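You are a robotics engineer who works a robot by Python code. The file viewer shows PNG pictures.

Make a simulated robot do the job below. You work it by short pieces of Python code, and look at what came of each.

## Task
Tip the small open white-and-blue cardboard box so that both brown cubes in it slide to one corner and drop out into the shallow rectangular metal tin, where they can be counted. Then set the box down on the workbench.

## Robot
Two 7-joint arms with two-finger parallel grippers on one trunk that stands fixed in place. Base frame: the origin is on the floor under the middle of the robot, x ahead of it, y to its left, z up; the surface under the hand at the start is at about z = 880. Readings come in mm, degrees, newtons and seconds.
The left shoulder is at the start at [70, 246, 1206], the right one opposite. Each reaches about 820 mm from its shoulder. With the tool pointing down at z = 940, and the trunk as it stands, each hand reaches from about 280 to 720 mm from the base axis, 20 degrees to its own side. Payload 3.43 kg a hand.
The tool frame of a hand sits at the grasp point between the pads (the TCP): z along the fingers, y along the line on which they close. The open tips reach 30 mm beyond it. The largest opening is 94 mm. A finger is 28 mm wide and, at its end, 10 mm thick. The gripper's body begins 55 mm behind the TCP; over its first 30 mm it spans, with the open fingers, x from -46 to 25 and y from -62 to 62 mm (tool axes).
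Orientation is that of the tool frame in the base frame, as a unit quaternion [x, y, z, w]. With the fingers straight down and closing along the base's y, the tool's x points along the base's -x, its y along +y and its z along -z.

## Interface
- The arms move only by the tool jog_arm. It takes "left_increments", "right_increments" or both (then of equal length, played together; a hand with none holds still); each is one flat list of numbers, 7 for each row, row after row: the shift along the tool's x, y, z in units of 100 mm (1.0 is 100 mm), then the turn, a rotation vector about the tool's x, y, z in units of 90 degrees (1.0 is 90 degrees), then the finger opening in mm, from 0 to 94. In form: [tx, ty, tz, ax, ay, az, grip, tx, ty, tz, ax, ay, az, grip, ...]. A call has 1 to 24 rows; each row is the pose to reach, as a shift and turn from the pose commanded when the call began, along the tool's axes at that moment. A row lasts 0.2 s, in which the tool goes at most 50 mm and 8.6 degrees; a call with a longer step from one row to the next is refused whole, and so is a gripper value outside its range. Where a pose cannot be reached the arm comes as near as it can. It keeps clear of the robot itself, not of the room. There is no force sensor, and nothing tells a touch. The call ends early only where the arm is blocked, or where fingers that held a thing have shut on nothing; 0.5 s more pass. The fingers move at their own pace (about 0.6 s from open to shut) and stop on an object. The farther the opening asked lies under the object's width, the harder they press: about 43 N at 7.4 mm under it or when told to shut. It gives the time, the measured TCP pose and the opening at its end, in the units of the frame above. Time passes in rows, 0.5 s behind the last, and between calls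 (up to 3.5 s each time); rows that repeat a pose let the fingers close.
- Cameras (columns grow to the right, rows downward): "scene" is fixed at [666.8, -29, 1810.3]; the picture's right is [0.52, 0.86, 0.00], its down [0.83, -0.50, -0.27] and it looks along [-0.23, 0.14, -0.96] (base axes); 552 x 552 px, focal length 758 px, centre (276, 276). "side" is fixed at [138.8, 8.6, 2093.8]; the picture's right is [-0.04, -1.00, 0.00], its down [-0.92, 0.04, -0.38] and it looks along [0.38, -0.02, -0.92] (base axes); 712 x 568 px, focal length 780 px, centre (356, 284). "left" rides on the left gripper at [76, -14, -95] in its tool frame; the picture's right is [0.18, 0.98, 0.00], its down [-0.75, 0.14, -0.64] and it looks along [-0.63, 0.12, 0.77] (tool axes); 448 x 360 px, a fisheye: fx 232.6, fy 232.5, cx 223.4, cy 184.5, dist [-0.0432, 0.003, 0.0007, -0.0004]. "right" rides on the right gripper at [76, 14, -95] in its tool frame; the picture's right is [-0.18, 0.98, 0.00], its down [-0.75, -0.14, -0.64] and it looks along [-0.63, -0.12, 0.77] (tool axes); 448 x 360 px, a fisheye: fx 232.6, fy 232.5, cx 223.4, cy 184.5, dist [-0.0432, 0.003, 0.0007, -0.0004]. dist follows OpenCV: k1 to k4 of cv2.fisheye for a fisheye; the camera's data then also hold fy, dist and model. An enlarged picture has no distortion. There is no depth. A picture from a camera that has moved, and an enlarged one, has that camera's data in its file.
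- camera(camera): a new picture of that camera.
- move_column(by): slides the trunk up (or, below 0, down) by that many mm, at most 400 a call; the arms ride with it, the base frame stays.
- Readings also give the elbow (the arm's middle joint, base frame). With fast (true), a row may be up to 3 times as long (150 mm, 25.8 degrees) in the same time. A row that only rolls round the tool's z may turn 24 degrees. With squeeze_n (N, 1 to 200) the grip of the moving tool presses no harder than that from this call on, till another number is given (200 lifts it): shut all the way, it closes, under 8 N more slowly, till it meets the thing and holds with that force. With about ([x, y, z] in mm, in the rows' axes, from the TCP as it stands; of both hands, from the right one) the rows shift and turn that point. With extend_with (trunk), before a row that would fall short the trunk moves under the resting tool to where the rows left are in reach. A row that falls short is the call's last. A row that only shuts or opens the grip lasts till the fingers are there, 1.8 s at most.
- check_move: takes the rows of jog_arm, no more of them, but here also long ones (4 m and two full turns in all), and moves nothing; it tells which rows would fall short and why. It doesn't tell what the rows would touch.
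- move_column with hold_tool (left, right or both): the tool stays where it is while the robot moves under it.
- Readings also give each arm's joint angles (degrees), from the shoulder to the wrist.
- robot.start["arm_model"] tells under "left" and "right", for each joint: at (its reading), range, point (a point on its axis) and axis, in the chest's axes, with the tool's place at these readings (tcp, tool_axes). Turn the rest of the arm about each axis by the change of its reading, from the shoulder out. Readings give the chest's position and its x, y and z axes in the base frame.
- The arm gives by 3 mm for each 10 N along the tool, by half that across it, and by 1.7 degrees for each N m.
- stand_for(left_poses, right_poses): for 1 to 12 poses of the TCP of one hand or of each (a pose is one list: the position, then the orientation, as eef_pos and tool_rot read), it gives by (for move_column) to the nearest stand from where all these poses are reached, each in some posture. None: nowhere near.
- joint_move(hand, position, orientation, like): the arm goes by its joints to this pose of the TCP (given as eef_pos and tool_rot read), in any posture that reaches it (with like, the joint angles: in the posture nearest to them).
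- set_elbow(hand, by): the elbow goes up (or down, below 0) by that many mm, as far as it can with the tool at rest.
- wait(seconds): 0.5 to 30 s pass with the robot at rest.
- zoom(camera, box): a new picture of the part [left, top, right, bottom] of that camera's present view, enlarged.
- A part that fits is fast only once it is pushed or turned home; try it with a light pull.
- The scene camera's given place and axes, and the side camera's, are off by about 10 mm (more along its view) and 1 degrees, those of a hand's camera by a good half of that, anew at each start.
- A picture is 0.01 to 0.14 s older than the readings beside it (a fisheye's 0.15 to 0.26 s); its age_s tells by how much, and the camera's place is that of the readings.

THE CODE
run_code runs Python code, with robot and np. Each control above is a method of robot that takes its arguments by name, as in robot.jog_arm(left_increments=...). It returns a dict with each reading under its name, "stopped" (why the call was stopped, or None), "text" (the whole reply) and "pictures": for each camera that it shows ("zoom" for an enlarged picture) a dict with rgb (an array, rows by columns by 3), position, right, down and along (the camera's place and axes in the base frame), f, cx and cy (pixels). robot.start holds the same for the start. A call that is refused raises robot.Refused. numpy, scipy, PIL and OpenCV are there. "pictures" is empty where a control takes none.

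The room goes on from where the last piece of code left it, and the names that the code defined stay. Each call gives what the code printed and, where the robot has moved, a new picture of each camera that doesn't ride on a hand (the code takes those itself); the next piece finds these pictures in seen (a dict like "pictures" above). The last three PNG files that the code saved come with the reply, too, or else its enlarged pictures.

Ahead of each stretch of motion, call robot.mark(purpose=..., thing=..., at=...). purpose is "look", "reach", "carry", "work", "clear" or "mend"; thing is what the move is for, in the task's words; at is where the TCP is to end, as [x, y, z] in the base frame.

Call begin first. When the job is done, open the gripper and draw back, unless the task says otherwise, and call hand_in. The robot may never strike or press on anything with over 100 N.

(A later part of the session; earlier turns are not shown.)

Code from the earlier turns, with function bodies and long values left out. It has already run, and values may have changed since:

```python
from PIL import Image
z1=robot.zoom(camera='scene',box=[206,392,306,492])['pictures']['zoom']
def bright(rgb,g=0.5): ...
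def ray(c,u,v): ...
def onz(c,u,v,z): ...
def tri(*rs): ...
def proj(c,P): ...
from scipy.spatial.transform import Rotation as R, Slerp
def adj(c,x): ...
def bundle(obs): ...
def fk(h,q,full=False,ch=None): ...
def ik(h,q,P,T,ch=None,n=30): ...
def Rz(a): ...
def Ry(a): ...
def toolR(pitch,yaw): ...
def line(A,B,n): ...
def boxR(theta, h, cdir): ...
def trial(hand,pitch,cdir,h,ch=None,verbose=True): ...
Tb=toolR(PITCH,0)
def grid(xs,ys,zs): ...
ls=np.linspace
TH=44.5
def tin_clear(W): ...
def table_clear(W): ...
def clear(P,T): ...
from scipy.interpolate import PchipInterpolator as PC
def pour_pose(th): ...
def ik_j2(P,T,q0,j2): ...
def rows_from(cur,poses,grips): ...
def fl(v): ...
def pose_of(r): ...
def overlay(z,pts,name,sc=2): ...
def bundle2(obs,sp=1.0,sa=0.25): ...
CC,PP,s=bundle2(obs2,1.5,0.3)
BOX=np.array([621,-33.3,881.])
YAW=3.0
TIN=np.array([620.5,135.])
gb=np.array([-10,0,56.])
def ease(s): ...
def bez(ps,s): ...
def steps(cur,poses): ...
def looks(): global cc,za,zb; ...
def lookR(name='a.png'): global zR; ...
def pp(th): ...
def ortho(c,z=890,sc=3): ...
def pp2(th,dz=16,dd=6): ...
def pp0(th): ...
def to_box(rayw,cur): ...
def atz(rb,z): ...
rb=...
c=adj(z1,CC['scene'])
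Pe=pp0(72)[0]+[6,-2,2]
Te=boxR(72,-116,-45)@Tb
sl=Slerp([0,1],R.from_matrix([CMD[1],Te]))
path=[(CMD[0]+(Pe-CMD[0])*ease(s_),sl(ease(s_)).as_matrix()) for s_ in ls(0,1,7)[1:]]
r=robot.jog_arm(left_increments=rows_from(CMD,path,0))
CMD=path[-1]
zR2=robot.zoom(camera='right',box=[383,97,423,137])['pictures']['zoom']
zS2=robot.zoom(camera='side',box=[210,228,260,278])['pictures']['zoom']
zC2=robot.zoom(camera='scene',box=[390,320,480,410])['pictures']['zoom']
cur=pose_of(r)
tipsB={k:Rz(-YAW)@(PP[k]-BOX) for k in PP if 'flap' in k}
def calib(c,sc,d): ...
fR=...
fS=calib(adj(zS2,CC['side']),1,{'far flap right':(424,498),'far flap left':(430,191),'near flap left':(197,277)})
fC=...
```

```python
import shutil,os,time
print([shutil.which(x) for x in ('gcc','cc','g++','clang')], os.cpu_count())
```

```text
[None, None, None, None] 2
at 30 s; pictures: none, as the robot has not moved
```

```python
import itertools
SG=np.array(list(itertools.product([-1,1],repeat=3)),float)
ED=np.array([(i,j) for i in range(8) for j in range(i+1,8) if np.abs(SG[i]-SG[j]).sum()==2])
DS=np.array([[1,0,0],[0,-1,0],[-1,0,0],[0,1,0]],float) # far,right,near,left
EZ=np.array([0,0,1.])
class Toy:
    def __init__(s,led,mu,a=29.5,W=27.7,seed=0):
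        N=len(mu);rg=np.random.default_rng(seed)
        s.N=N;s.led=led;s.mu=mu;s.a=a;s.W=W;s.r=0.6;s.t=0
        s.x=np.zeros((N,2,3));s.x[:,:,0]=W-a/2-0.05;s.x[:,:,1]=-(W-a/2-0.05);s.x[:,0,2]=92.8-a/2;s.x[:,1,2]=92.6-1.5*a
        s.R=R.from_rotvec(rg.normal(0,5e-4,(N*2,3))).as_matrix().reshape(N,2,3,3)
        s.u=np.zeros((N,2,6));s.k=a/np.sqrt(6);s.ws=None;s.out=np.full((N,2),np.nan);s.vout=np.zeros((N,2,3))
    def cont(s):
        N=s.N;r=s.r;hc=s.a/2-r
        V=s.x[:,:,None]+(SG*hc)@s.R.transpose(0,1,3,2)
        D=[];Nn=[];P=[];S=[]
        def add(d,n,p,sg):
            sh=d.shape
            D.append(d.reshape(N,-1));Nn.append(np.broadcast_to(n,sh+(3,)).reshape(N,-1,3));P.append(np.broadcast_to(p,sh+(3,)).reshape(N,-1,3))
            m=D[-1].shape[1]//len(sg);S.append(np.repeat(np.array(sg,float),m,0))
        one=[[1,0],[0,1]]
        U=V@DS.T;Z=V[...,2:3];inn=(s.W-s.led)[:,None,None,:]
        add(np.where(Z<124,s.W-U-r,99),-DS,V[:,:,:,None],one)
        add(Z[...,0]-3-r,EZ,V,one)
        du=np.maximum(inn-U,0);dz=Z-np.clip(Z,93,124)+0*du;h=np.hypot(du,dz)+1e-9
        ok=(s.led>0.05)[:,None,None,:]
        add(np.where(ok&(h>1e-6)&(Z<126),h-r,99),(-(du/h)[...,None]*DS+(dz/h)[...,None]*EZ),V[:,:,:,None],one)
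        A=V[:,:,ED[:,0]];Ev=V[:,:,ED[:,1]]-A;ua=A@DS.T-inn;ue=Ev@DS.T;ze=Ev[...,2:3];L2=ue*ue+ze*ze+1e-9
        for z0,sg in ((93,-1),(124,1)):
            za_=A[...,2:3]-z0;t=-(ua*ue+za_*ze)/L2;pu=ua+t*ue;pz=za_+t*ze;h=np.hypot(pu,pz)+1e-9
            add(np.where(ok&(t>0)&(t<1)&(pu<=0.02*h)&(pz*sg>=-0.02*h),h-r,99),(pu/h)[...,None]*DS+(pz/h)[...,None]*EZ,A[:,:,:,None]+t[...,None]*Ev[:,:,:,None],one)
        xo=s.x[:,::-1,None];Ro=s.R[:,::-1];l=(V-xo)@Ro;e=l-np.clip(l,-hc,hc);h=np.linalg.norm(e,axis=-1)+1e-9
        add(np.where(h>1e-6,h-2*r,99),(e/h[...,None])@Ro.transpose(0,1,3,2),V,[[1,-1],[-1,1]])
        a0,a1,e0,e1=A[:,0],A[:,1],Ev[:,0],Ev[:,1];LL=4*hc*hc;T_=lambda m:m.transpose(0,2,1)
        b=e0@T_(e1);d_=(e0*a0).sum(-1)[:,:,None]-e0@T_(a1);e_=a0@T_(e1)-(e1*a1).sum(-1)[:,None]
        den=LL*LL-b*b+1e-6;t0=(b*e_-LL*d_)/den;t1=(LL*e_-b*d_)/den
        p0=a0[:,:,None]+t0[...,None]*e0[:,:,None];df=p0-a1[:,None]-t1[...,None]*e1[:,None];h=np.sqrt((df*df).sum(-1))+1e-9
        add(np.where((t0>0)&(t0<1)&(t1>0)&(t1<1)&(den>1e-5*LL*LL),h-2*r,99),df/h[...,None],p0,[[1,-1]])
        return np.concatenate(D,1),np.concatenate(Nn,1),np.concatenate(P,1),np.concatenate(S,0)
    def step(s,g,dt=0.004,K=22,it=40):
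        N=s.N;D,Nn,P,S=s.cont();ar=np.arange(N)[:,None]
        if s.ws is None:s.ws=np.zeros(P.shape)
        ix=np.argpartition(D,K,1)[:,:K];d=D[ar,ix];n=Nn[ar,ix];n=np.where((d>50)[...,None],EZ,n);p=P[ar,ix]-n*s.r;sg=S[ix]*(d<8)[...,None]
        t1=np.cross(n,[0.53,0.61,0.59]);t1/=np.linalg.norm(t1,axis=-1,keepdims=True)+1e-9;F=np.stack([n,t1,np.cross(n,t1)],2)
        J=np.concatenate([np.concatenate([F,np.cross((p-s.x[:,b,None])[:,:,None],F)/s.k],-1)*sg[:,:,b,None,None] for b in (0,1)],-1).reshape(N,3*K,12)
        u=s.u.copy();u[:,:,:3]+=g[:,None]*dt;u=u.reshape(N,12,1);Jt=np.ascontiguousarray(J.transpose(0,2,1))
        st=(1/(np.linalg.eigvalsh(Jt@J)[:,-1]+1e-3))[:,None,None]
        bias=np.where(d>0,d/dt,0.2*d/dt);mu=s.mu[:,None]
        lam=(F@s.ws[ar,ix][...,None])[...,0];y=lam
        for i in range(it):
            v=(J@(u+Jt@y.reshape(N,-1,1))).reshape(N,K,3)
            if i%8==0:ex=mu*np.hypot(v[...,1],v[...,2])
            v[...,0]+=bias+ex
            z=y-st*v;tn=np.hypot(z[...,1],z[...,2])+1e-12
            nn=np.maximum(np.maximum(z[...,0],(z[...,0]+mu*tn)/(1+mu*mu)),0);z[...,1:]*=np.minimum(1,mu*nn/tn)[...,None];z[...,0]=nn
            y=z+min(0.8,i/(i+3))*(z-lam);lam=z
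        s.ws[:]=0;s.ws[ar,ix]=(lam[:,:,None,:]@F)[:,:,0]
        s.u=(u+Jt@lam.reshape(N,-1,1)).reshape(N,2,6);s.t+=dt
        s.x+=s.u[:,:,:3]*dt;s.R=R.from_rotvec((s.u[:,:,3:]/s.k*dt).reshape(-1,3)).as_matrix().reshape(N,2,3,3)@s.R
        o=(s.x[:,:,2]>145)&np.isnan(s.out);s.out[o]=s.t;s.vout[o]=s.u[o][:,:3]
        o=~np.isnan(s.out);s.u[o]=0;s.x[o]=np.broadcast_to(np.array([[0,0,300.],[0,0,500.]]),s.x.shape)[o]
def gdir(th,az):
    th,az=np.radians([th,az]);return 9810*np.array([np.sin(th)*np.cos(az),np.sin(th)*np.sin(az),-np.cos(th)])
fam=[(l,f,m) for l in (2,4.5) for f in (0,0.5,1) for m in (0.35,0.6,0.9)]
def mk(n,seed=0):return Toy(np.array([[l*f,l,l*.9,l] for l,f,m in fam]*n),np.array([m for l,f,m in fam]*n),seed=seed)
t0=time.time();s=mk(1)
while s.t<3.5:s.step(np.tile(gdir(np.interp(s.t,[0,3],[100,176]),-45),(s.N,1)))
x176=s.x.copy()
while s.t<6:s.step(np.tile(gdir(np.interp(s.t,[3.5,5.7],[176,95]),-45),(s.N,1)))
for i,f in enumerate(fam):print(f,s.out[i],x176[i].round().ravel(),s.x[i].round().ravel())
print(time.time()-t0)
```

```text
(2, 0, 0.35) [nan nan] [13. -6. 93. 13.  7. 63.] [ 13.  -7.  92.  13. -13.  50.]
(2, 0, 0.6) [nan nan] [13. -7. 87. 13.  8. 61.] [13. -7. 87. 13.  8. 61.]
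(2, 0, 0.9) [nan nan] [13. -7. 87. 13.  8. 61.] [13. -7. 87. 13.  8. 61.]
(2, 0.5, 0.35) [nan nan] [ 13. -13.  78.  13. -13.  49.] [ 13. -13.  78.  13. -13.  49.]
(2, 0.5, 0.6) [nan nan] [ 13. -13.  78.  13. -13.  49.] [ 13. -13.  78.  13. -13.  49.]
(2, 0.5, 0.9) [nan nan] [ 13. -13.  78.  13. -13.  49.] [ 13. -13.  78.  13. -13.  49.]
(2, 1, 0.35) [nan nan] [ 13. -13.  78.  13. -13.  49.] [ 13. -13.  78.  13. -13.  49.]
(2, 1, 0.6) [nan nan] [ 13. -13.  78.  13. -13.  49.] [ 13. -13.  78.  13. -13.  49.]
(2, 1, 0.9) [nan nan] [ 13. -13.  78.  13. -13.  49.] [ 13. -13.  78.  13. -13.  49.]
(4.5, 0, 0.35) [nan nan] [13. -6. 87. 13.  7. 60.] [ 13.  -8.  83.  13. -13.  44.]
(4.5, 0, 0.6) [nan nan] [13. -7. 85. 13.  8. 60.] [13. -7. 85. 13.  8. 60.]
(4.5, 0, 0.9) [nan nan] [13. -7. 85. 13.  8. 60.] [13. -7. 85. 13.  8. 60.]
(4.5, 0.5, 0.35) [nan nan] [ 13. -13.  78.  13. -13.  49.] [ 13. -13.  78.  13. -13.  49.]
(4.5, 0.5, 0.6) [nan nan] [ 13. -13.  78.  13. -13.  49.] [ 13. -13.  78.  13. -13.  49.]
(4.5, 0.5, 0.9) [nan nan] [ 13. -13.  78.  13. -13.  49.] [ 13. -13.  78.  13. -13.  49.]
(4.5, 1, 0.35) [nan nan] [ 13. -13.  78.  13. -13.  49.] [ 13. -13.  78.  13. -13.  49.]
(4.5, 1, 0.6) [nan nan] [ 13. -13.  78.  13. -13.  49.] [ 13. -13.  78.  13. -13.  49.]
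(4.5, 1, 0.9) [nan nan] [ 13. -13.  78.  13. -13.  49.] [ 13. -13.  78.  13. -13.  49.]
4.416149139404297
at 30 s; pictures: none, as the robot has not moved
```

```python
fam=[(l,f,m) for l in (1.2,2.5,5) for f in (0.5,1) for m in (0.35,0.6,0.9)]
def shake(t,t0,n,f=2.5):
    return np.sin(2*np.pi*f*(t-t0))*(t0<t<t0+n/f)
cdiag=np.array([1,-1,0])/2**.5
def ramp(t,th):return gdir(np.interp(t,[0,0.5],[130,th]),-45)
ST={
'176 lat-y .5':lambda t:ramp(t,176)+4900*shake(t,.6,4)*np.array([0,1,0]),
'176 lat-x .5':lambda t:ramp(t,176)+4900*shake(t,.6,4)*np.array([1,0,0]),
'176 diag .5':lambda t:ramp(t,176)+4900*shake(t,.6,4)*cdiag,
'176 diag .8':lambda t:ramp(t,176)+7800*shake(t,.6,4)*cdiag,
'170 xdiag .5':lambda t:ramp(t,170)+4900*shake(t,.6,4)*np.array([.707,.707,0]),
'150 xdiag .8':lambda t:ramp(t,150)+7800*shake(t,.6,4)*np.array([.707,.707,0]),
'150 diag .8':lambda t:ramp(t,150)+7800*shake(t,.6,4)*cdiag,
'135 diag 1.0':lambda t:ramp(t,135)+9800*shake(t,.6,4)*cdiag,
'135 vert 1.1':lambda t:ramp(t,135)*(1+1.1*shake(t,.6,4)),
'170 vert 1.1':lambda t:ramp(t,170)*(1+1.1*shake(t,.6,4)),
'over 230 diag':lambda t:gdir(np.interp(t,[0,0.5,2.2],[130,170,235]),-45),
'roll az135':lambda t:gdir(135,np.interp(t,[0,0.3,2.4],[-45,-45,60])),
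'roll az125':lambda t:gdir(125,np.interp(t,[0,0.3,2.4],[-45,-45,60])),
'roll az150':lambda t:gdir(150,np.interp(t,[0,0.3,2.4],[-45,-45,60])),
'roll -az135':lambda t:gdir(135,np.interp(t,[0,0.3,2.4],[-45,-45,-150])),
}
def runall(ST,T=2.8):
    s=mk(len(ST));n=len(fam)
    while s.t<T:s.step(np.repeat(np.array([f(s.t) for f in ST.values()]),n,0))
    for i,k in enumerate(ST):
        o=(~np.isnan(s.out[i*n:(i+1)*n])).sum(1);print(f'{k:22s}',' '.join(''.join(map(str,x)) for x in o.reshape(-1,3)),o.sum())
    return s
t0=time.time();s=runall(ST);print(time.time()-t0)
```

```text
176 lat-y .5           220 000 000 000 000 000 4
176 lat-x .5           220 000 000 000 000 000 4
176 diag .5            220 000 000 000 000 000 4
176 diag .8            220 200 220 200 200 200 16
170 xdiag .5           000 000 000 000 000 000 0
150 xdiag .8           000 000 000 000 000 000 0
150 diag .8            200 000 000 000 000 000 2
135 diag 1.0           000 000 000 000 000 000 0
135 vert 1.1           000 000 000 000 000 000 0
170 vert 1.1           000 000 000 000 000 000 0
over 230 diag          210 000 000 000 000 000 3
roll az135             112 112 112 100 000 000 13
roll az125             100 100 100 000 000 000 3
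roll az150             222 220 022 020 000 000 16
roll -az135            112 112 111 100 000 000 12
22.03625750541687
at 30 s; pictures: none, as the robot has not moved
```

```python
LED=[(0.6,0.8,0.8,0.8),(1.5,1.5,1.5,1.5),(0.8,3,2.5,2.5),(3,3,3,3),(1.1,6,4.7,4.5),(2.5,4.5,2.5,4.5)]
MU=(0.35,0.6,0.9)
fam=[(l,m) for l in LED for m in MU]
def mk(n,seed=0):
    s=Toy(np.array([l for l,m in fam]*n)+0.3,np.array([m for l,m in fam]*n),a=30,W=27.0,seed=seed);return s
def seq(kn,rate=40):
    kn=np.array(kn,float);gs=np.array([gdir(*k) for k in kn])/9810
    d=np.hypot(np.diff(kn[:,0]),np.diff(kn[:,1])*np.sin(np.radians((kn[1:,0]+kn[:-1,0])/2)))/rate+0.15
    ts=np.r_[0,np.cumsum(d)]
    f=lambda t:gdir(np.interp(t,ts,kn[:,0]),np.interp(t,ts,kn[:,1]));f.T=ts[-1];return f
ST={}
for th in (130,140,150,160):
    for az in (60,85):
        ST[f'rock {th} {az}']=seq([(th-10,-45),(th,-45),(th,az),(th,-az),(th,az)])
print(max(f.T for f in ST.values()))
t0=time.time();s=runall(ST,max(f.T for f in ST.values())+0.3);print(time.time()-t0)
n=len(fam)
for i in range(2*n,3*n):print(fam[i%n],s.out[i],s.x[i].round().ravel(),R.from_matrix(s.R[i]).as_rotvec(degrees=True).round().ravel())
```

```text
9.851022206647992
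rock 130 60            222 202 202 000 000 000 14
rock 130 85            222 222 202 200 201 100 22
rock 140 60            222 222 002 100 000 000 15
rock 140 85            222 222 002 202 001 002 21
rock 150 60            220 220 000 000 000 000 8
rock 150 85            220 000 020 000 000 000 6
rock 160 60            000 000 000 000 000 000 0
rock 160 85            020 000 000 000 000 000 2
45.487805128097534
((0.6, 0.8, 0.8, 0.8), 0.35) [2.24 4.31] [  0.   0. 300.   0.   0. 500.] [-83.  60. -86.   9. 109.  12.]
((0.6, 0.8, 0.8, 0.8), 0.6) [2.41 4.48] [  0.   0. 300.   0.   0. 500.] [-75.  56. -91.  78.  86.  48.]
((0.6, 0.8, 0.8, 0.8), 0.9) [2.44 2.54] [  0.   0. 300.   0.   0. 500.] [ -29.    4.  -87. -115.   -9.  -20.]
((1.5, 1.5, 1.5, 1.5), 0.35) [3.54 3.64] [  0.   0. 300.   0.   0. 500.] [-42.  95. -36.   6. 117.   9.]
((1.5, 1.5, 1.5, 1.5), 0.6) [4.95 5.09] [  0.   0. 300.   0.   0. 500.] [ 11. 133.  20. -23. 143.  -1.]
((1.5, 1.5, 1.5, 1.5), 0.9) [2.48 2.64] [  0.   0. 300.   0.   0. 500.] [ -82.   13.  -80. -166.  -45.    8.]
((0.8, 3, 2.5, 2.5), 0.35) [nan nan] [ 1.  3. 92.  9. 12. 53.] [-15.  32. -46.   2.  12.  -0.]
((0.8, 3, 2.5, 2.5), 0.6) [nan nan] [ 1.  2. 92. 12. 12. 53.] [-18.  32. -46.   1.   0.   0.]
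((0.8, 3, 2.5, 2.5), 0.9) [2.58 2.72] [  0.   0. 300.   0.   0. 500.] [ -43.   14.  -99. -106.  -95.  -21.]
((3, 3, 3, 3), 0.35) [5.78  nan] [  0.   0. 300.  12.  12.  78.] [-83.  82. -61.  -0.   0.   0.]
((3, 3, 3, 3), 0.6) [nan nan] [ 8. -2. 76. 12.  8. 47.] [ 17.   3. -20.  18.   0.  -0.]
((3, 3, 3, 3), 0.9) [nan nan] [10. -4. 74. 11.  7. 46.] [21.  1. -7. 21.  1. -5.]
((1.1, 6, 4.7, 4.5), 0.35) [nan nan] [ 8. -7. 78.  9.  9. 51.] [13. 11. -6. 14. 11. -1.]
((1.1, 6, 4.7, 4.5), 0.6) [nan nan] [ 5.  4. 79. 12.  9. 49.] [ 10.   6. -43.  12.   0.  -0.]
((1.1, 6, 4.7, 4.5), 0.9) [nan nan] [ 4. -0. 93.  5.  4. 62.] [ -6.  -8. -59.  -6.  -8. -50.]
((2.5, 4.5, 2.5, 4.5), 0.35) [nan nan] [-0.  1. 91.  7. 12. 53.] [  0.  36. -39.   0.   5.  -0.]
((2.5, 4.5, 2.5, 4.5), 0.6) [nan nan] [ 4.  3. 79. 12.  9. 49.] [  9.   7. -45.  12.   0.  -0.]
((2.5, 4.5, 2.5, 4.5), 0.9) [nan nan] [11. -6. 74. 12.  8. 47.] [18.  0. -3. 18.  0. -0.]
at 30 s; pictures: none, as the robot has not moved
```

```python
import copy
# centred on the far wall, tipped over the flat side
for zf_,rate in ((92.8,25),(63.2,25),(63.2,90)):
    s=mk(1);s.x[:,:,1]=0;s.x[:,0,2]=zf_-15;s.x[:,1,2]=zf_-45.1
    while s.t<3.5:s.step(np.tile(gdir(min(100+rate*s.t,170),0),(s.N,1)))
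    print(zf_,rate,' '.join(''.join(map(str,x)) for x in (~np.isnan(s.out)).sum(1).reshape(-1,3)))
def sub(s,idx):
    c=copy.copy(s)
    for k in ('led','mu','x','R','u','out','vout','ws'):
        v=getattr(s,k);setattr(c,k,None if v is None else v[idx].copy())
    c.N=len(idx);return c
def evalseqs(kns,rate=55,seed=0):
    fs=[seq(k,rate) for k in kns];n=len(fam);s=mk(len(fs),seed);T=np.repeat([f.T+0.3 for f in fs],n)
    ids=np.arange(s.N);res=np.zeros(s.N);zz=np.zeros(s.N);k=0
    while len(ids):
        g=np.array([f(s.t) for f in fs])[ids//n];s.step(g,dt=0.006,K=20,it=28);k+=1
        if k%30==0:
            o=(~np.isnan(s.out)).sum(1);res[ids]=o
            keep=np.where((o<2)&(s.t<T[ids]))[0];ids=ids[keep];s=sub(s,keep)
    return res.reshape(len(fs),n),[f.T for f in fs]
def show(o):return ' '.join(''.join(str(int(v)) for v in x) for x in o.reshape(-1,3))
rg=np.random.default_rng(1);POP=[]
kns=[[(115,-45)]+[(int(rg.uniform(95,175)),int(rg.uniform(-95,95))) for _ in range(5)] for _ in range(40)]
t0=time.time();o,Ts=evalseqs(kns);print(time.time()-t0)
POP+=[(a.sum(),T,k,a) for a,T,k in zip(o,Ts,kns)]
for p in sorted(POP,key=lambda p:-p[0])[:10]:print(p[0],round(p[1],1),p[2],show(p[3]))
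```

```text
92.8 25 200 200 200 200 200 000
63.2 25 200 200 200 000 200 000
63.2 90 200 200 200 200 200 200
72.05292010307312
24.0 6.5 [(115, -45), (135, 85), (106, 85), (119, -14), (161, -17), (138, -89)] 222 212 212 202 000 202
24.0 5.2 [(115, -45), (110, 7), (131, 86), (171, 56), (148, 65), (170, -90)] 222 222 022 102 101 102
20.0 6.6 [(115, -45), (116, -93), (146, 41), (161, -41), (112, 26), (159, 88)] 122 122 122 022 000 100
20.0 10.2 [(115, -45), (132, 73), (120, -90), (161, -83), (102, 88), (155, -30)] 122 102 122 101 100 202
19.0 6.4 [(115, -45), (126, 90), (145, 36), (136, -36), (126, 83), (111, 92)] 112 102 212 200 202 100
19.0 6.3 [(115, -45), (133, 26), (125, 92), (127, -38), (160, -6), (116, -40)] 212 212 211 102 000 200
18.0 7.0 [(115, -45), (123, 84), (159, 91), (110, -4), (125, 21), (115, -75)] 112 110 112 202 100 102
17.0 6.9 [(115, -45), (125, 11), (144, -47), (126, 84), (146, 16), (100, -85)] 122 112 212 102 000 000
16.0 8.1 [(115, -45), (108, -90), (100, 88), (146, 84), (122, 48), (100, -63)] 012 012 012 012 002 002
15.0 6.7 [(115, -45), (155, -41), (133, 91), (171, 42), (138, -42), (107, 89)] 112 102 102 102 000 002
at 30 s; pictures: none, as the robot has not moved
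```

```python
def score(p):return p[0]-0.7*p[1]
def mutate(k):
    k=[list(x) for x in k[1:]];u=rg.random()
    if u<0.2 and len(k)>2:k.pop(rg.integers(len(k)))
    elif u<0.45 and len(k)<8:k.insert(rg.integers(len(k)+1),[rg.uniform(80,175),rg.uniform(-90,90)])
    for x in k:
        if rg.random()<0.5:x[0]+=rg.normal(0,9);x[1]+=rg.normal(0,16)
    return [(115,-45)]+[(int(np.clip(a,70,176)),int(np.clip(b,-95,90))) for a,b in k]
def gen():
    global POP
    top=sorted(POP,key=lambda p:-score(p))[:8]
    kns=[mutate(top[min(int(rg.exponential(2.5)),7)][2]) for _ in range(40)]
    o,Ts=evalseqs(kns,seed=int(rg.integers(1000)));POP+=[(a.sum(),T,k,a) for a,T,k in zip(o,Ts,kns)]
t0=time.time()
for _ in range(2):gen()
print(time.time()-t0)
for p in sorted(POP,key=lambda p:-score(p))[:8]:print(p[0],round(p[1],1),p[2],show(p[3]))
```

```text
138.11251187324524
26.0 4.3 [(115, -45), (110, 7), (131, 86), (167, 90), (162, -82)] 222 222 222 002 202 200
26.0 4.8 [(115, -45), (111, 2), (131, 86), (162, 64), (148, 65), (170, -90)] 222 222 222 102 001 202
25.0 4.2 [(115, -45), (110, 7), (131, 86), (155, 60), (162, -82)] 222 222 222 202 200 100
27.0 7.1 [(115, -45), (141, 85), (97, 90), (111, -4), (168, -35), (130, -93)] 222 222 222 012 000 222
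25.0 5.3 [(115, -45), (110, 7), (131, 86), (171, 56), (142, 56), (176, -80)] 222 220 222 102 102 102
25.0 5.5 [(115, -45), (110, 7), (131, 86), (168, 42), (142, 56), (160, -83)] 222 202 222 202 100 202
24.0 4.2 [(115, -45), (110, 7), (131, 86), (155, 60), (162, -82)] 222 222 220 102 202 100
25.0 5.8 [(115, -45), (102, -43), (110, 7), (131, 90), (171, 56), (142, 56), (176, -80)] 222 220 222 002 102 202
at 30 s; pictures: none, as the robot has not moved
```

```python
for _ in range(2):gen()
for p in sorted(POP,key=lambda p:-score(p))[:8]:print(p[0],round(p[1],1),p[2],show(p[3]))
```

```text
30.0 4.5 [(115, -45), (102, -15), (133, 90), (146, 66), (162, -82)] 222 222 222 202 202 202
28.0 4.4 [(115, -45), (110, 7), (131, 90), (152, 57), (162, -82)] 222 222 222 002 202 202
28.0 4.4 [(115, -45), (110, 7), (131, 86), (168, 74), (149, -66)] 222 222 222 202 200 202
28.0 5.6 [(115, -45), (110, 7), (131, 90), (159, 2), (152, 66), (162, -82)] 222 222 222 202 202 002
28.0 5.8 [(115, -45), (110, 7), (131, 86), (163, -46), (174, 79), (149, -66)] 222 222 222 002 202 202
26.0 4.3 [(115, -45), (110, 7), (131, 86), (167, 90), (162, -82)] 222 222 222 002 202 200
26.0 4.3 [(115, -45), (110, 7), (131, 86), (149, 54), (162, -82)] 222 222 222 202 201 100
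26.0 4.3 [(115, -45), (102, -2), (128, 71), (167, 90), (158, -76)] 222 222 222 000 202 202
at 30 s; pictures: none, as the robot has not moved
```

```python
for _ in range(2):gen()
for p in sorted(POP,key=lambda p:-score(p))[:12]:print(p[0],round(p[1],1),p[2],show(p[3]))
```

```text
30.0 4.5 [(115, -45), (102, -15), (133, 90), (146, 66), (162, -82)] 222 222 222 202 202 202
30.0 4.5 [(115, -45), (102, -15), (133, 90), (146, 66), (162, -82)] 222 222 222 202 202 202
29.0 4.6 [(115, -45), (102, -15), (133, 90), (162, -82)] 222 222 222 102 202 202
29.0 4.9 [(115, -45), (102, -15), (133, 90), (146, 66), (142, 38), (162, -82)] 222 222 222 102 202 202
28.0 4.4 [(115, -45), (110, 7), (131, 90), (152, 57), (162, -82)] 222 222 222 002 202 202
28.0 4.4 [(115, -45), (110, 7), (131, 86), (168, 74), (149, -66)] 222 222 222 202 200 202
28.0 4.6 [(115, -45), (102, -15), (131, 85), (146, 66), (153, -79)] 222 222 222 200 202 202
28.0 4.7 [(115, -45), (102, -15), (135, 90), (159, -94)] 222 222 222 202 202 200
28.0 4.8 [(115, -45), (102, -15), (133, 90), (146, 66), (153, -95)] 222 222 220 202 202 202
29.0 6.5 [(115, -45), (94, -30), (137, 90), (162, -95), (105, -11)] 222 222 222 202 102 202
28.0 5.6 [(115, -45), (110, 7), (131, 90), (159, 2), (152, 66), (162, -82)] 222 222 222 202 202 002
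28.0 5.8 [(115, -45), (110, 7), (131, 86), (163, -46), (174, 79), (149, -66)] 222 222 222 002 202 202
at 30 s; pictures: none, as the robot has not moved
```

```python
hand_pts=np.vstack([grid(ls(-27,27,10),ls(-62,62,22),ls(-112,-55,10)),grid(ls(-47,-25,5),ls(-18,18,6),ls(-95,-55,8)),grid(ls(-48,-36,3),[-3,3],ls(-125,-95,6)),grid(ls(-14,14,4),[-53,-33,33,53],ls(-55,5,11)),grid(ls(-14,14,4),[-44,-33,33,44],ls(5,30,6)),grid(ls(60,105,6),ls(-32,4,5),ls(-130,-84,6)),
   np.array([[(42 if z>-145 else 58)*np.cos(a),(42 if z>-145 else 58)*np.sin(a),z] for a in ls(0,6.28,30) for z in ls(-240,-110,15)])])
box_pts=np.vstack([grid(ls(-30,34,11),ls(-31,31,11),ls(0,94,24)),grid(ls(-28,33,11),ls(-28,28,11),ls(94,125,9))])
def pose_g(th,az,head,back=26,cl=9,zmin=926):
    g=gdir(th,az)/9810
    B=boxR(th,0,az);t=(B@Tb)[:,2];h=head-np.degrees(np.arctan2(t[1],t[0]));B=Rz(h)@B;T=B@Tb
    lat=np.clip(g[:2]*22,-9,9)
    ex=np.array([4+lat[0],lat[1]*.8,124.])   # where a cube's centre leaves the mouth
    k=min(1,np.sin(np.radians(th))/0.75)
    hv=Rz(h)[:2,0];u=Rz(TH)[:2,0];offs=-k*(back*0.7*hv+back*0.3*u*(u@hv))
    P=np.r_[TIN+offs,900]+B@(gb-ex)
    lips=np.array([[x,y,124] for x in (-21,29) for y in (-22,22)])
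    while True:
        lz=(P+(lips-gb)@B.T)[:,2].min()
        if lz>=zmin:
            c=clear(P,T)
            if min(c[0],c[2])>=cl and c[1]>=15:break
        P=P+[0,0,1.5]
    return P,T,h,lz
for heads in ((8,0,-12),(8,15,15),(8,-10,-30)):
    print(heads);q=np.array(r['left_joint angles']);prev=CMD
    for th,az in [(100,-45),(102,-15),(108,6),(114,27),(121,48),(127,69),(133,90),(146,66),(150,30),(154,-8),(158,-45),(162,-82)]:
        hd=np.interp(az,[-45,10,90],heads)
        P,T,h,lz=pose_g(th,az,hd)
        for p_,t_ in line(prev,(P,T),6):q,e=ik('left',q,p_,t_)
        print((th,az),P.round(),round(h%360),round(lz),clear(P,T),q.round(),round(e,3),steps(prev,[(P,T)]),(P-190*T[:,2]).round());prev=(P,T)
```

```text
(8, 0, -12)
(100, -45) [659. 216. 981.] 239 927 [21. 45. 11. 37.] [ 109.   36.   46.   99. -134.  -58.    0.] 0.0 [(25.4, 28.5)] [ 503.  194. 1087.]
(102, -15) [697. 176. 983.] 205 927 [38. 59. 15. 39.] [114.  20.  39.  80. -92. -40. -69.] 0.0 [(55.6, 40.2)] [ 576.  168. 1129.]
(108, 6) [699. 128. 986.] 173 926 [46. 69. 15. 40.] [114.  14.  38.  79. -98. -39. -93.] 0.0 [(47.7, 34.2)] [ 568.  127. 1125.]
(114, 27) [679.  95. 996.] 148 927 [53. 69. 17. 39.] [ 117.   12.   36.   89. -127.  -44.  -83.] 0.0 [(39.7, 26.9)] [ 523.  102. 1103.]
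(121, 48) [652.  76. 998.] 129 926 [44. 69. 17. 38.] [ 113.   12.   36.   98. -150.  -65.  -68.] 0.0 [(33.1, 21.5)] [ 472.   94. 1055.]
(127, 69) [629.  68. 996.] 113 927 [24. 50. 16. 39.] [ 105.   12.   35.   99. -162.  -88.  -57.] 0.0 [(24.8, 18.8)] [441.  97. 997.]
(133, 90) [611.  68. 992.] 97 930 [10. 16. 16. 43.] [  98.    7.   29.   93. -164. -112.  -40.] 0.0 [(18.5, 17.4)] [433. 106. 937.]
(146, 66) [ 623.   92. 1003.] 115 927 [28. 51. 16. 40.] [ 104.   13.   31.   99. -164. -100.  -31.] 0.0 [(28.7, 20.1)] [437. 119. 976.]
(150, 30) [ 641.  116. 1007.] 150 926 [47. 77. 17. 40.] [ 107.   18.   35.  101. -160.  -87.  -26.] 0.0 [(30.8, 19.7)] [ 451.  126. 1012.]
(154, -8) [ 642.  143. 1006.] 190 926 [46. 73. 19. 41.] [ 103.   24.   40.  101. -160.  -91.  -13.] 0.0 [(27.4, 19.0)] [ 453.  134. 1008.]
(158, -45) [ 628.  159. 1006.] 228 926 [30. 53. 28. 41.] [  93.   27.   47.   99. -163. -107.    2.] 0.0 [(21.5, 16.0)] [442. 133. 977.]
(162, -82) [ 611.  160. 1003.] 262 930 [ 9. 29. 19. 45.] [  89.   24.   44.   94. -164. -124.   19.] 0.0 [(16.6, 13.1)] [436. 135. 934.]
(8, 15, 15)
(100, -45) [659. 216. 981.] 239 927 [21. 45. 11. 37.] [ 109.   36.   46.   99. -134.  -58.    0.] 0.0 [(25.4, 28.5)] [ 503.  194. 1087.]
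(102, -15) [692. 186. 983.] 213 927 [38. 59. 15. 39.] [113.  21.  41.  80. -93. -49. -59.] 0.0 [(44.6, 35.2)] [ 573.  161. 1129.]
(108, 6) [700. 147. 986.] 187 926 [44. 69. 17. 40.] [112.  13.  41.  77. -94. -52. -81.] 0.0 [(39.3, 29.9)] [ 574.  115. 1125.]
(114, 27) [691. 116. 996.] 165 927 [51. 69. 18. 39.] [ 115.    6.   36.   82. -109.  -57.  -78.] 0.0 [(34.4, 24.7)] [ 539.   75. 1103.]
(121, 48) [673.  93. 998.] 150 926 [43. 69. 18. 38.] [ 114.   -2.   31.   86. -120.  -74.  -63.] 0.0 [(28.8, 20.5)] [ 498.   46. 1055.]
(127, 69) [657.  80. 996.] 137 927 [19. 50. 18. 39.] [ 108.  -10.   26.   84. -121.  -96.  -51.] 0.0 [(21.1, 18.4)] [473.  31. 997.]
(133, 90) [ 643.   74. 1004.] 124 942 [10. 23. 29. 55.] [ 100.  -13.   23.   79. -118. -118.  -38.] 0.0 [(17.3, 17.1)] [467.  27. 949.]
(146, 66) [ 641.   98. 1003.] 138 927 [27. 45. 19. 40.] [ 105.   -6.   26.   87. -122. -111.  -25.] 0.0 [(23.9, 20.5)] [459.  49. 976.]
(150, 30) [ 647.  124. 1007.] 168 926 [47. 74. 19. 40.] [ 111.    1.   29.   94. -127.  -98.  -17.] 0.0 [(27.0, 19.3)] [ 464.   75. 1012.]
(154, -8) [ 641.  147. 1006.] 200 926 [46. 72. 20. 41.] [ 110.    8.   29.   98. -135.  -99.    1.] 0.0 [(23.6, 18.1)] [ 456.  105. 1008.]
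(158, -45) [ 628.  159. 1006.] 228 926 [30. 53. 28. 41.] [ 105.   13.   29.   99. -145. -111.   20.] 0.0 [(18.3, 16.3)] [442. 133. 977.]
(162, -82) [ 611.  160. 1003.] 262 930 [ 9. 29. 19. 45.] [  96.   15.   32.   94. -148. -129.   32.] 0.0 [(16.6, 13.1)] [436. 135. 934.]
(8, -10, -30)
(100, -45) [659. 216. 981.] 239 927 [21. 45. 11. 37.] [ 109.   36.   46.   99. -134.  -58.    0.] 0.0 [(25.4, 28.5)] [ 503.  194. 1087.]
(102, -15) [700. 168. 983.] 200 927 [38. 59. 15. 39.] [115.  19.  36.  79. -89. -34. -77.] 0.0 [(62.8, 44.0)] [ 579.  172. 1129.]
(108, 6) [696. 115. 986.] 163 926 [45. 69. 15. 40.] [ 115.   14.   36.   80.  -98.  -30. -103.] 0.0 [(53.4, 37.2)] [ 567.  135. 1125.]
(114, 27) [668.  83. 996.] 136 927 [51. 69. 17. 39.] [ 115.   18.   39.   93. -139.  -36.  -90.] 0.0 [(43.2, 28.5)] [ 517.  122. 1103.]
(121, 48) [636.  69. 998.] 116 926 [40. 69. 18. 38.] [ 104.   29.   48.  102. -164.  -53.  -84.] 0.146 [(35.6, 22.4)] [ 465.  129. 1055.]
(127, 69) [609.  66. 996.] 97 927 [27. 50. 18. 39.] [ 118.  -13.    7.  103. -163.  -90.  -19.] 0.0 [(27.0, 19.4)] [437. 146. 997.]
(133, 90) [590.  72. 992.] 79 930 [10. 21. 16. 43.] [ 107.   -6.    9.   97. -164. -117.  -13.] 0.0 [(20.3, 17.8)] [433. 163. 937.]
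(146, 66) [ 610.   91. 1003.] 99 927 [28. 53. 18. 40.] [ 114.   -6.    9.  102. -164. -103.   -1.] 0.0 [(29.9, 20.2)] [438. 168. 976.]
(150, 30) [ 636.  111. 1007.] 138 926 [47. 77. 18. 40.] [ 119.   -4.   11.  103. -162.  -84.    4.] 0.0 [(32.8, 20.8)] [ 452.  161. 1012.]
(154, -8) [ 643.  141. 1006.] 183 926 [46. 73. 19. 41.] [ 116.    4.   17.  102. -154.  -88.   12.] 0.0 [(30.0, 21.2)] [ 453.  154. 1008.]
(158, -45) [ 628.  159. 1006.] 228 926 [30. 53. 28. 41.] [ 107.   10.   27.   99. -142. -111.   23.] 0.0 [(23.5, 19.0)] [442. 133. 977.]
(162, -82) [ 611.  160. 1003.] 262 930 [ 9. 29. 19. 45.] [  97.   13.   30.   94. -145. -130.   34.] 0.0 [(16.6, 13.1)] [436. 135. 934.]
at 30 s; pictures: none, as the robot has not moved
```

```python
def build(knots,heads,start,nrows=None,maxdeg=8.0):
    kn=np.array(knots,float);u=np.arange(len(kn));f=PC(u,np.c_[kn,heads])
    us=ls(0,u[-1],8*u[-1]+1);ps=[pose_g(*f(x)) for x in us]
    Ps=np.array([p[0] for p in ps]);Ts=R.from_matrix([p[1] for p in ps])
    from scipy.ndimage import gaussian_filter1d as gf
    Ps[:,2]=gf(Ps[:,2],1.5,mode='nearest')+1
    w=np.clip(1-us,0,1);Ps+=(start[0]-Ps[0])*w[:,None]
    dR=R.from_matrix(start[1]@ps[0][1].T).as_rotvec();Ts=R.from_rotvec(w[:,None]*dR)*Ts
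    L=np.r_[0,np.cumsum(np.degrees((Ts[:-1].inv()*Ts[1:]).magnitude()))]
    n=nrows or int(np.ceil(L[-1]/maxdeg+1.6))
    v=np.ones(n);v[[0,-1]]=0.4;v[[1,-2]]=0.8;ss=np.cumsum(v)/v.sum()*L[-1]
    uu=np.clip(np.interp(ss,L,us),0,us[-1]);sl=Slerp(us,Ts)
    return [(np.array([np.interp(x,us,Ps[:,i]) for i in range(3)]),sl(x).as_matrix()) for x in uu],f(uu)
def head_of(T):return np.degrees(np.arctan2(T[1,2],T[0,2]))
def simpath(s,start,path,hold=0.8):
    gs=np.array([(T@Tb.T).T@np.array([0,0,-9810.]) for P,T in [start]+path]);ts=s.t+0.2*np.arange(len(gs))
    while s.t<ts[-1]+hold:s.step(np.tile([np.interp(s.t,ts,gs[:,i]) for i in range(3)],(s.N,1)))
    return s
print(head_of(CMD[1]))
path1,k1=build([(72,-45),(102,-15),(116,33),(133,88)],[head_of(CMD[1]),16,14,6],CMD)
print(len(path1),np.max(steps(CMD,path1),0),np.min([clear(*p) for p in path1],0));print(k1.round().T)
s=simpath(mk(1),CMD,path1);print(show((~np.isnan(s.out)).sum(1)))
for i in range(s.N):print(fam[i],s.out[i],s.vout[i].round(-1).ravel(),s.x[i].round().ravel())
path2,k2=build([(133,88),(146,66),(153,0),(160,-82)],[6,8,12,10],path1[-1])
print(len(path2),np.max(steps(path1[-1],path2),0),np.min([clear(*p) for p in path2],0))
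s=simpath(s,path1[-1],path2);print(show((~np.isnan(s.out)).sum(1)))
print(robot.check_move(left_increments=rows_from(CMD,path1[:24],0))['text'])
```

```text
-8.350729055875844
23 [11.8  7.7] [ 8. 24. 15. 38.]
[[ 75.  80.  85.  90.  94.  98. 101. 103. 105. 107. 108. 110. 111. 113. 114. 117. 119. 121. 124. 127. 130. 132. 133.]
 [-43. -40. -36. -31. -26. -22. -17. -13.  -8.  -3.   3.   8.  14.  21.  28.  35.  43.  51.  59.  68.  77.  84.  88.]
 [ -6.  -1.   5.   9.  13.  15.  16.  16.  16.  16.  16.  15.  15.  15.  14.  14.  13.  12.  11.  10.   8.   7.   6.]]
112 112 112 000 101 101
((0.6, 0.8, 0.8, 0.8), 0.35) [4.15  nan] [170. 240. 710.   0.   0.   0.] [  0.   0. 300.  12.  12.  78.]
((0.6, 0.8, 0.8, 0.8), 0.6) [4.37  nan] [130. 360. 720.   0.   0.   0.] [  0.   0. 300.  12.  12.  78.]
((0.6, 0.8, 0.8, 0.8), 0.9) [4.58 4.73] [ 40. 370. 600.  30. 350. 700.] [  0.   0. 300.   0.   0. 500.]
((1.5, 1.5, 1.5, 1.5), 0.35) [4.23  nan] [150. 140. 670.   0.   0.   0.] [  0.   0. 300.  12.  12.  78.]
((1.5, 1.5, 1.5, 1.5), 0.6) [4.52  nan] [-30. 270. 710.   0.   0.   0.] [  0.   0. 300.  12.  12.  78.]
((1.5, 1.5, 1.5, 1.5), 0.9) [4.59 4.79] [ 50. 370. 610.  10. 300. 670.] [  0.   0. 300.   0.   0. 500.]
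((0.8, 3, 2.5, 2.5), 0.35) [4.17  nan] [180. 170. 690.   0.   0.   0.] [  0.   0. 300.  12.  12.  78.]
((0.8, 3, 2.5, 2.5), 0.6) [4.49  nan] [ 80. 300. 760.   0.   0.   0.] [  0.   0. 300.  12.  12.  78.]
((0.8, 3, 2.5, 2.5), 0.9) [4.59 4.81] [ 40. 380. 600.  10. 300. 660.] [  0.   0. 300.   0.   0. 500.]
((3, 3, 3, 3), 0.35) [nan nan] [0. 0. 0. 0. 0. 0.] [ 5.  8. 87. -7. 12. 59.]
((3, 3, 3, 3), 0.6) [nan nan] [0. 0. 0. 0. 0. 0.] [-1.  3. 90. 11. 11. 53.]
((3, 3, 3, 3), 0.9) [nan nan] [0. 0. 0. 0. 0. 0.] [10. -4. 75. 10.  6. 46.]
((1.1, 6, 4.7, 4.5), 0.35) [4.51  nan] [ 50. 300. 720.   0.   0.   0.] [  0.   0. 300.  12.  12.  78.]
((1.1, 6, 4.7, 4.5), 0.6) [nan nan] [0. 0. 0. 0. 0. 0.] [ 3.  3. 82. 11. 10. 50.]
((1.1, 6, 4.7, 4.5), 0.9) [4.49  nan] [ 10. 310. 590.   0.   0.   0.] [  0.   0. 300.  -3.  12.  78.]
((2.5, 4.5, 2.5, 4.5), 0.35) [4.74  nan] [-10. 270. 740.   0.   0.   0.] [  0.   0. 300.  11.  12.  78.]
((2.5, 4.5, 2.5, 4.5), 0.6) [nan nan] [0. 0. 0. 0. 0. 0.] [ 2.  3. 82. 11. 10. 49.]
((2.5, 4.5, 2.5, 4.5), 0.9) [4.82  nan] [ 30. 380. 630.   0.   0.   0.] [  0.   0. 300.  -6.  12.  78.]
13 [11.7  7.6] [ 9. 25. 18. 41.]
222 222 222 000 102 202
every row is in reach
at 30 s; pictures: scene, side
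```

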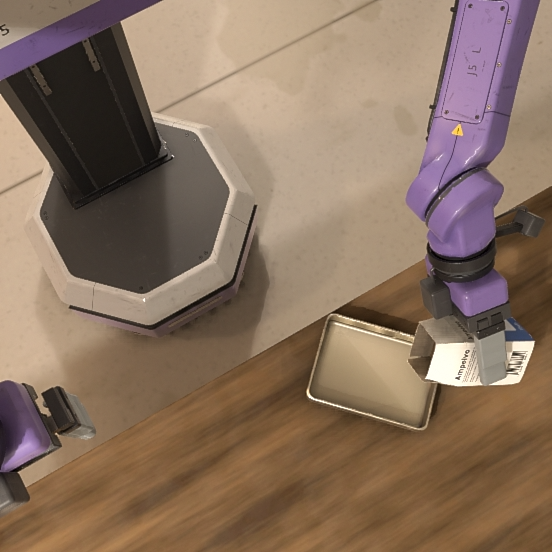

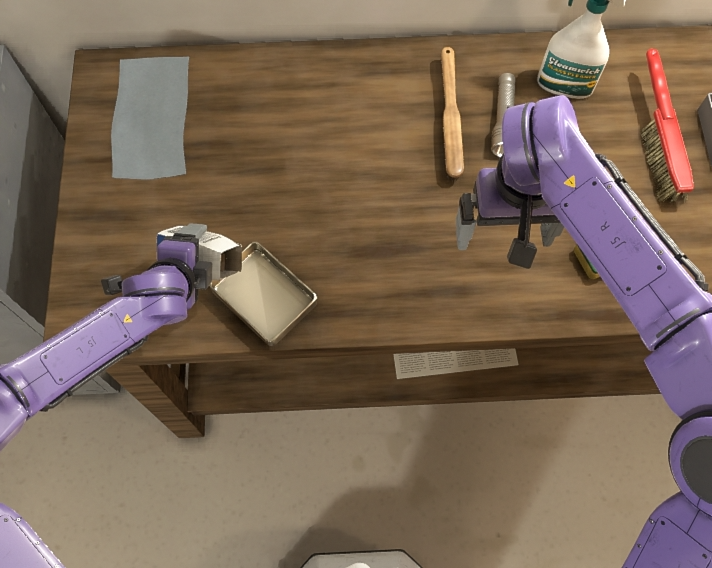

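```python
n=len(path1)
path=[(P+np.array([0,0,3.])*np.clip((i-(n-5))/4,0,1),T) for i,(P,T) in enumerate(path1)]
print(np.min([clear(*p) for p in path],0))
robot.mark(purpose='work',thing='tip the cardboard box so both brown cubes drop into the metal tin',at=fl(path[-1][0].round()))
PREV=CMD
r=robot.jog_arm(left_increments=rows_from(CMD,path,0));print(r['text']);CMD=path[-1]
print(CMD[0],R.from_matrix(CMD[1]).as_quat())
looks()
zR=robot.zoom(camera='right',box=[325,45,420,140])['pictures']['zoom'];Image.fromarray(bright(zR['rgb'],0.8)).resize((896,896),Image.BICUBIC).save('a.png')
```

```text
[11. 27. 15. 38.]
time_s: 35.3
left_eef_pos: [633.8, 71.2, 1000.5]
left_tool_rot: [0.563, -0.225, 0.705, -0.369]
left_opening: 65.6
left_joint angles: [100.6, -4.7, 27.4, 86.0, -134.1, -116.7, -39.1]
left_elbow: [359.2, 205.2, 1232.8]
right_eef_pos: [553.5, -194.6, 1242.4]
right_tool_rot: [0.0, 1.0, 0.001, 0.0]
right_opening: 94.0
right_joint angles: [147.4, 17.8, 33.3, 73.3, 116.5, 104.2, 171.7]
right_elbow: [243.6, -321.6, 1432.3]
left joints allow a turn about the tool's z of: [90.0, -230.0]
trunk travel left (down, up): [-786.0, 54.0]
chest position: [0.3, 0.4, 1205.5]
chest axes: [[1.0, 0.0, -0.0002], [0.0, 1.0, 0.0], [0.0002, 0.0, 1.0]]
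[ 633.27   71.13 1001.2 ] [ 0.56 -0.22  0.7  -0.37]
at 35 s; pictures: scene, side, b.png, c.png, a.png
```

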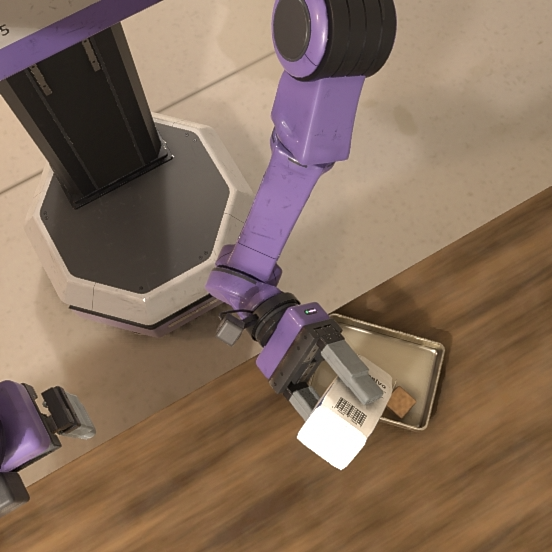

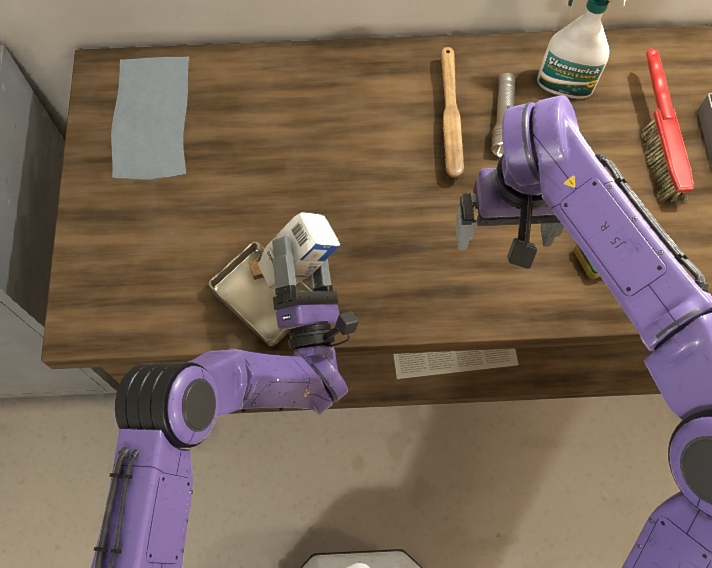

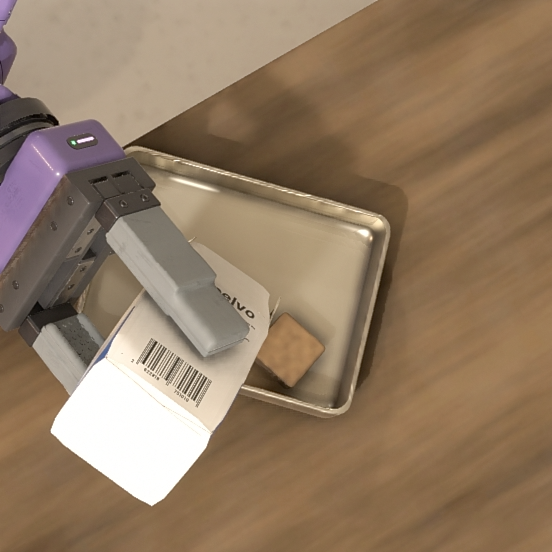

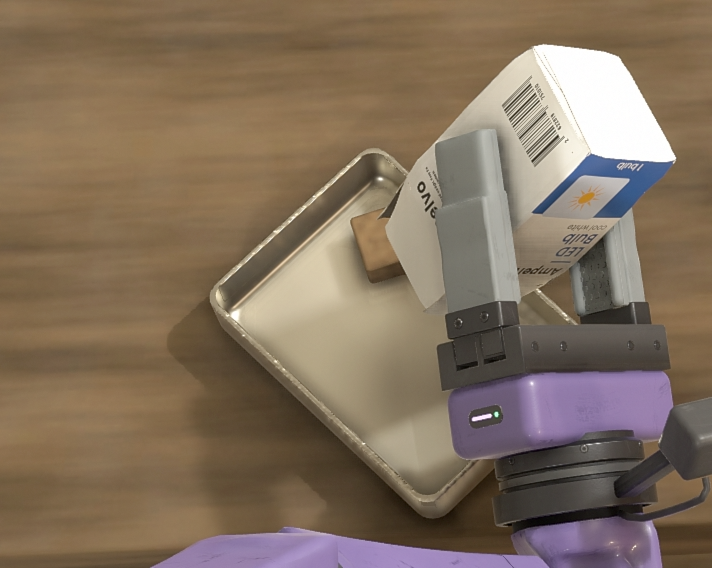

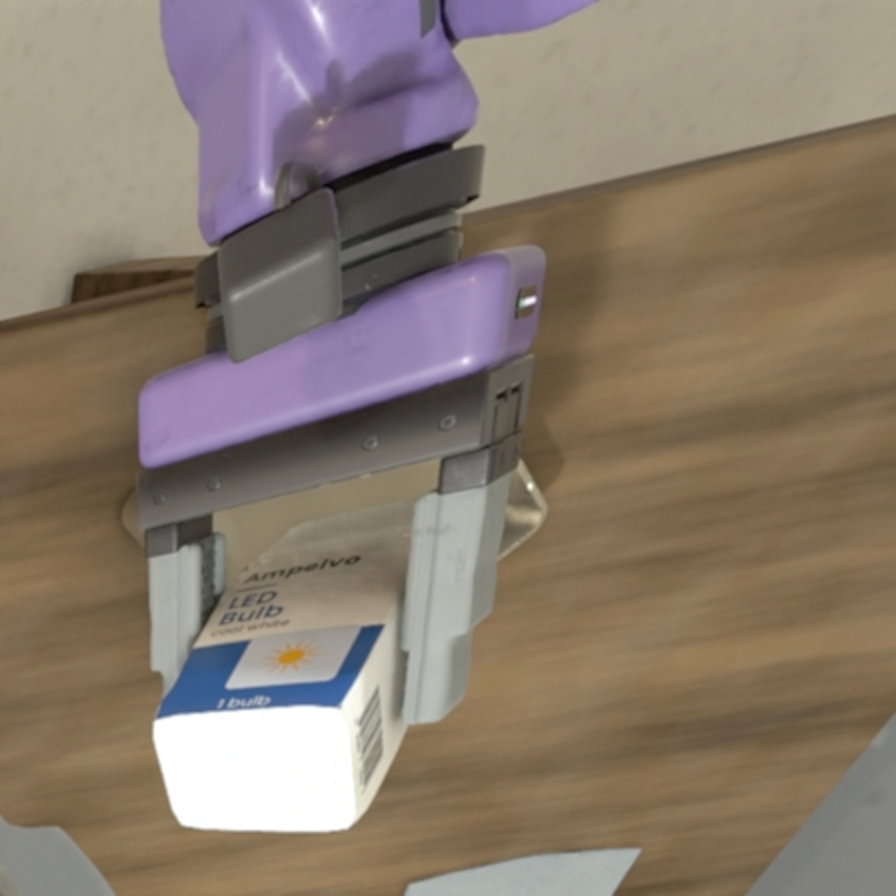

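```python
zh=robot.zoom(camera='left',box=[100,120,400,320])['pictures']['zoom']
Image.fromarray(np.hstack([ortho(adj(za,CC['scene']),900),ortho(adj(zb,CC['side']),900),ortho(adj(zR,CC['right']),900)])).save('a.png')
Image.fromarray(bright(cc['rgb'],0.75)).resize((896,720),Image.BICUBIC).save('b.png')
print(onz(adj(za,CC['scene']),289,349,913))
s1=simpath(mk(1),PREV,path);print(show((~np.isnan(s1.out)).sum(1)))
cands={'A':([(133,88),(146,66),(153,0),(160,-82)],[6,8,12,10]),
'B':([(133,88),(150,88),(158,20),(150,-70)],[6,6,10,10]),
'C':([(133,88),(148,70),(150,0),(142,-60)],[6,8,12,12]),
'D':([(133,88),(145,88),(155,88)],[6,5,4]),
'E':([(133,88),(150,70),(163,0),(148,-70)],[6,8,10,12]),
}
PL={}
for k,(kn,hd) in cands.items():
    p,_=build(kn,hd,CMD);PL[k]=p
    s=simpath(sub(s1,np.arange(s1.N)),CMD,p)
    print(k,len(p),np.min([clear(*x) for x in p],0),show((~np.isnan(s.out)).sum(1)),(s.out[:,1]-s1.t).round(1))
```

```text
[666.6  139.64 913.  ]
112 112 112 000 101 101
A 13 [11. 27. 18. 41.] 222 222 222 000 102 202 [ 2.4  2.4 -0.7  2.5  2.5 -0.6  2.5  2.5 -0.6  nan  nan  nan  nan  nan  1.   3.   nan  1. ]
B 13 [10. 23. 18. 41.] 222 212 222 202 202 202 [ 2.5  2.5 -0.7  2.5  nan -0.6  2.6  2.5 -0.6  2.6  nan  0.6  2.6  nan  0.9  2.7  nan  0.9]
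C 13 [11. 27. 18. 40.] 222 212 212 202 202 202 [ 2.5  2.6 -0.7  2.6  nan -0.6  2.6  nan -0.6  2.5  nan  0.6  2.6  nan  1.   2.7  nan  1. ]
D 5 [10. 23. 19. 44.] 112 112 112 002 102 102 [ nan  nan -0.7  nan  nan -0.6  nan  nan -0.6  nan  nan  0.6  nan  nan  1.   nan  nan  1. ]
E 12 [11. 27. 18. 41.] 222 222 222 202 202 202 [ 2.2  2.2 -0.7  2.3  2.7 -0.6  2.3  2.3 -0.6  2.4  nan  0.6  2.4  nan  0.9  2.4  nan  0.9]
at 35 s; pictures: a.png, b.png
```

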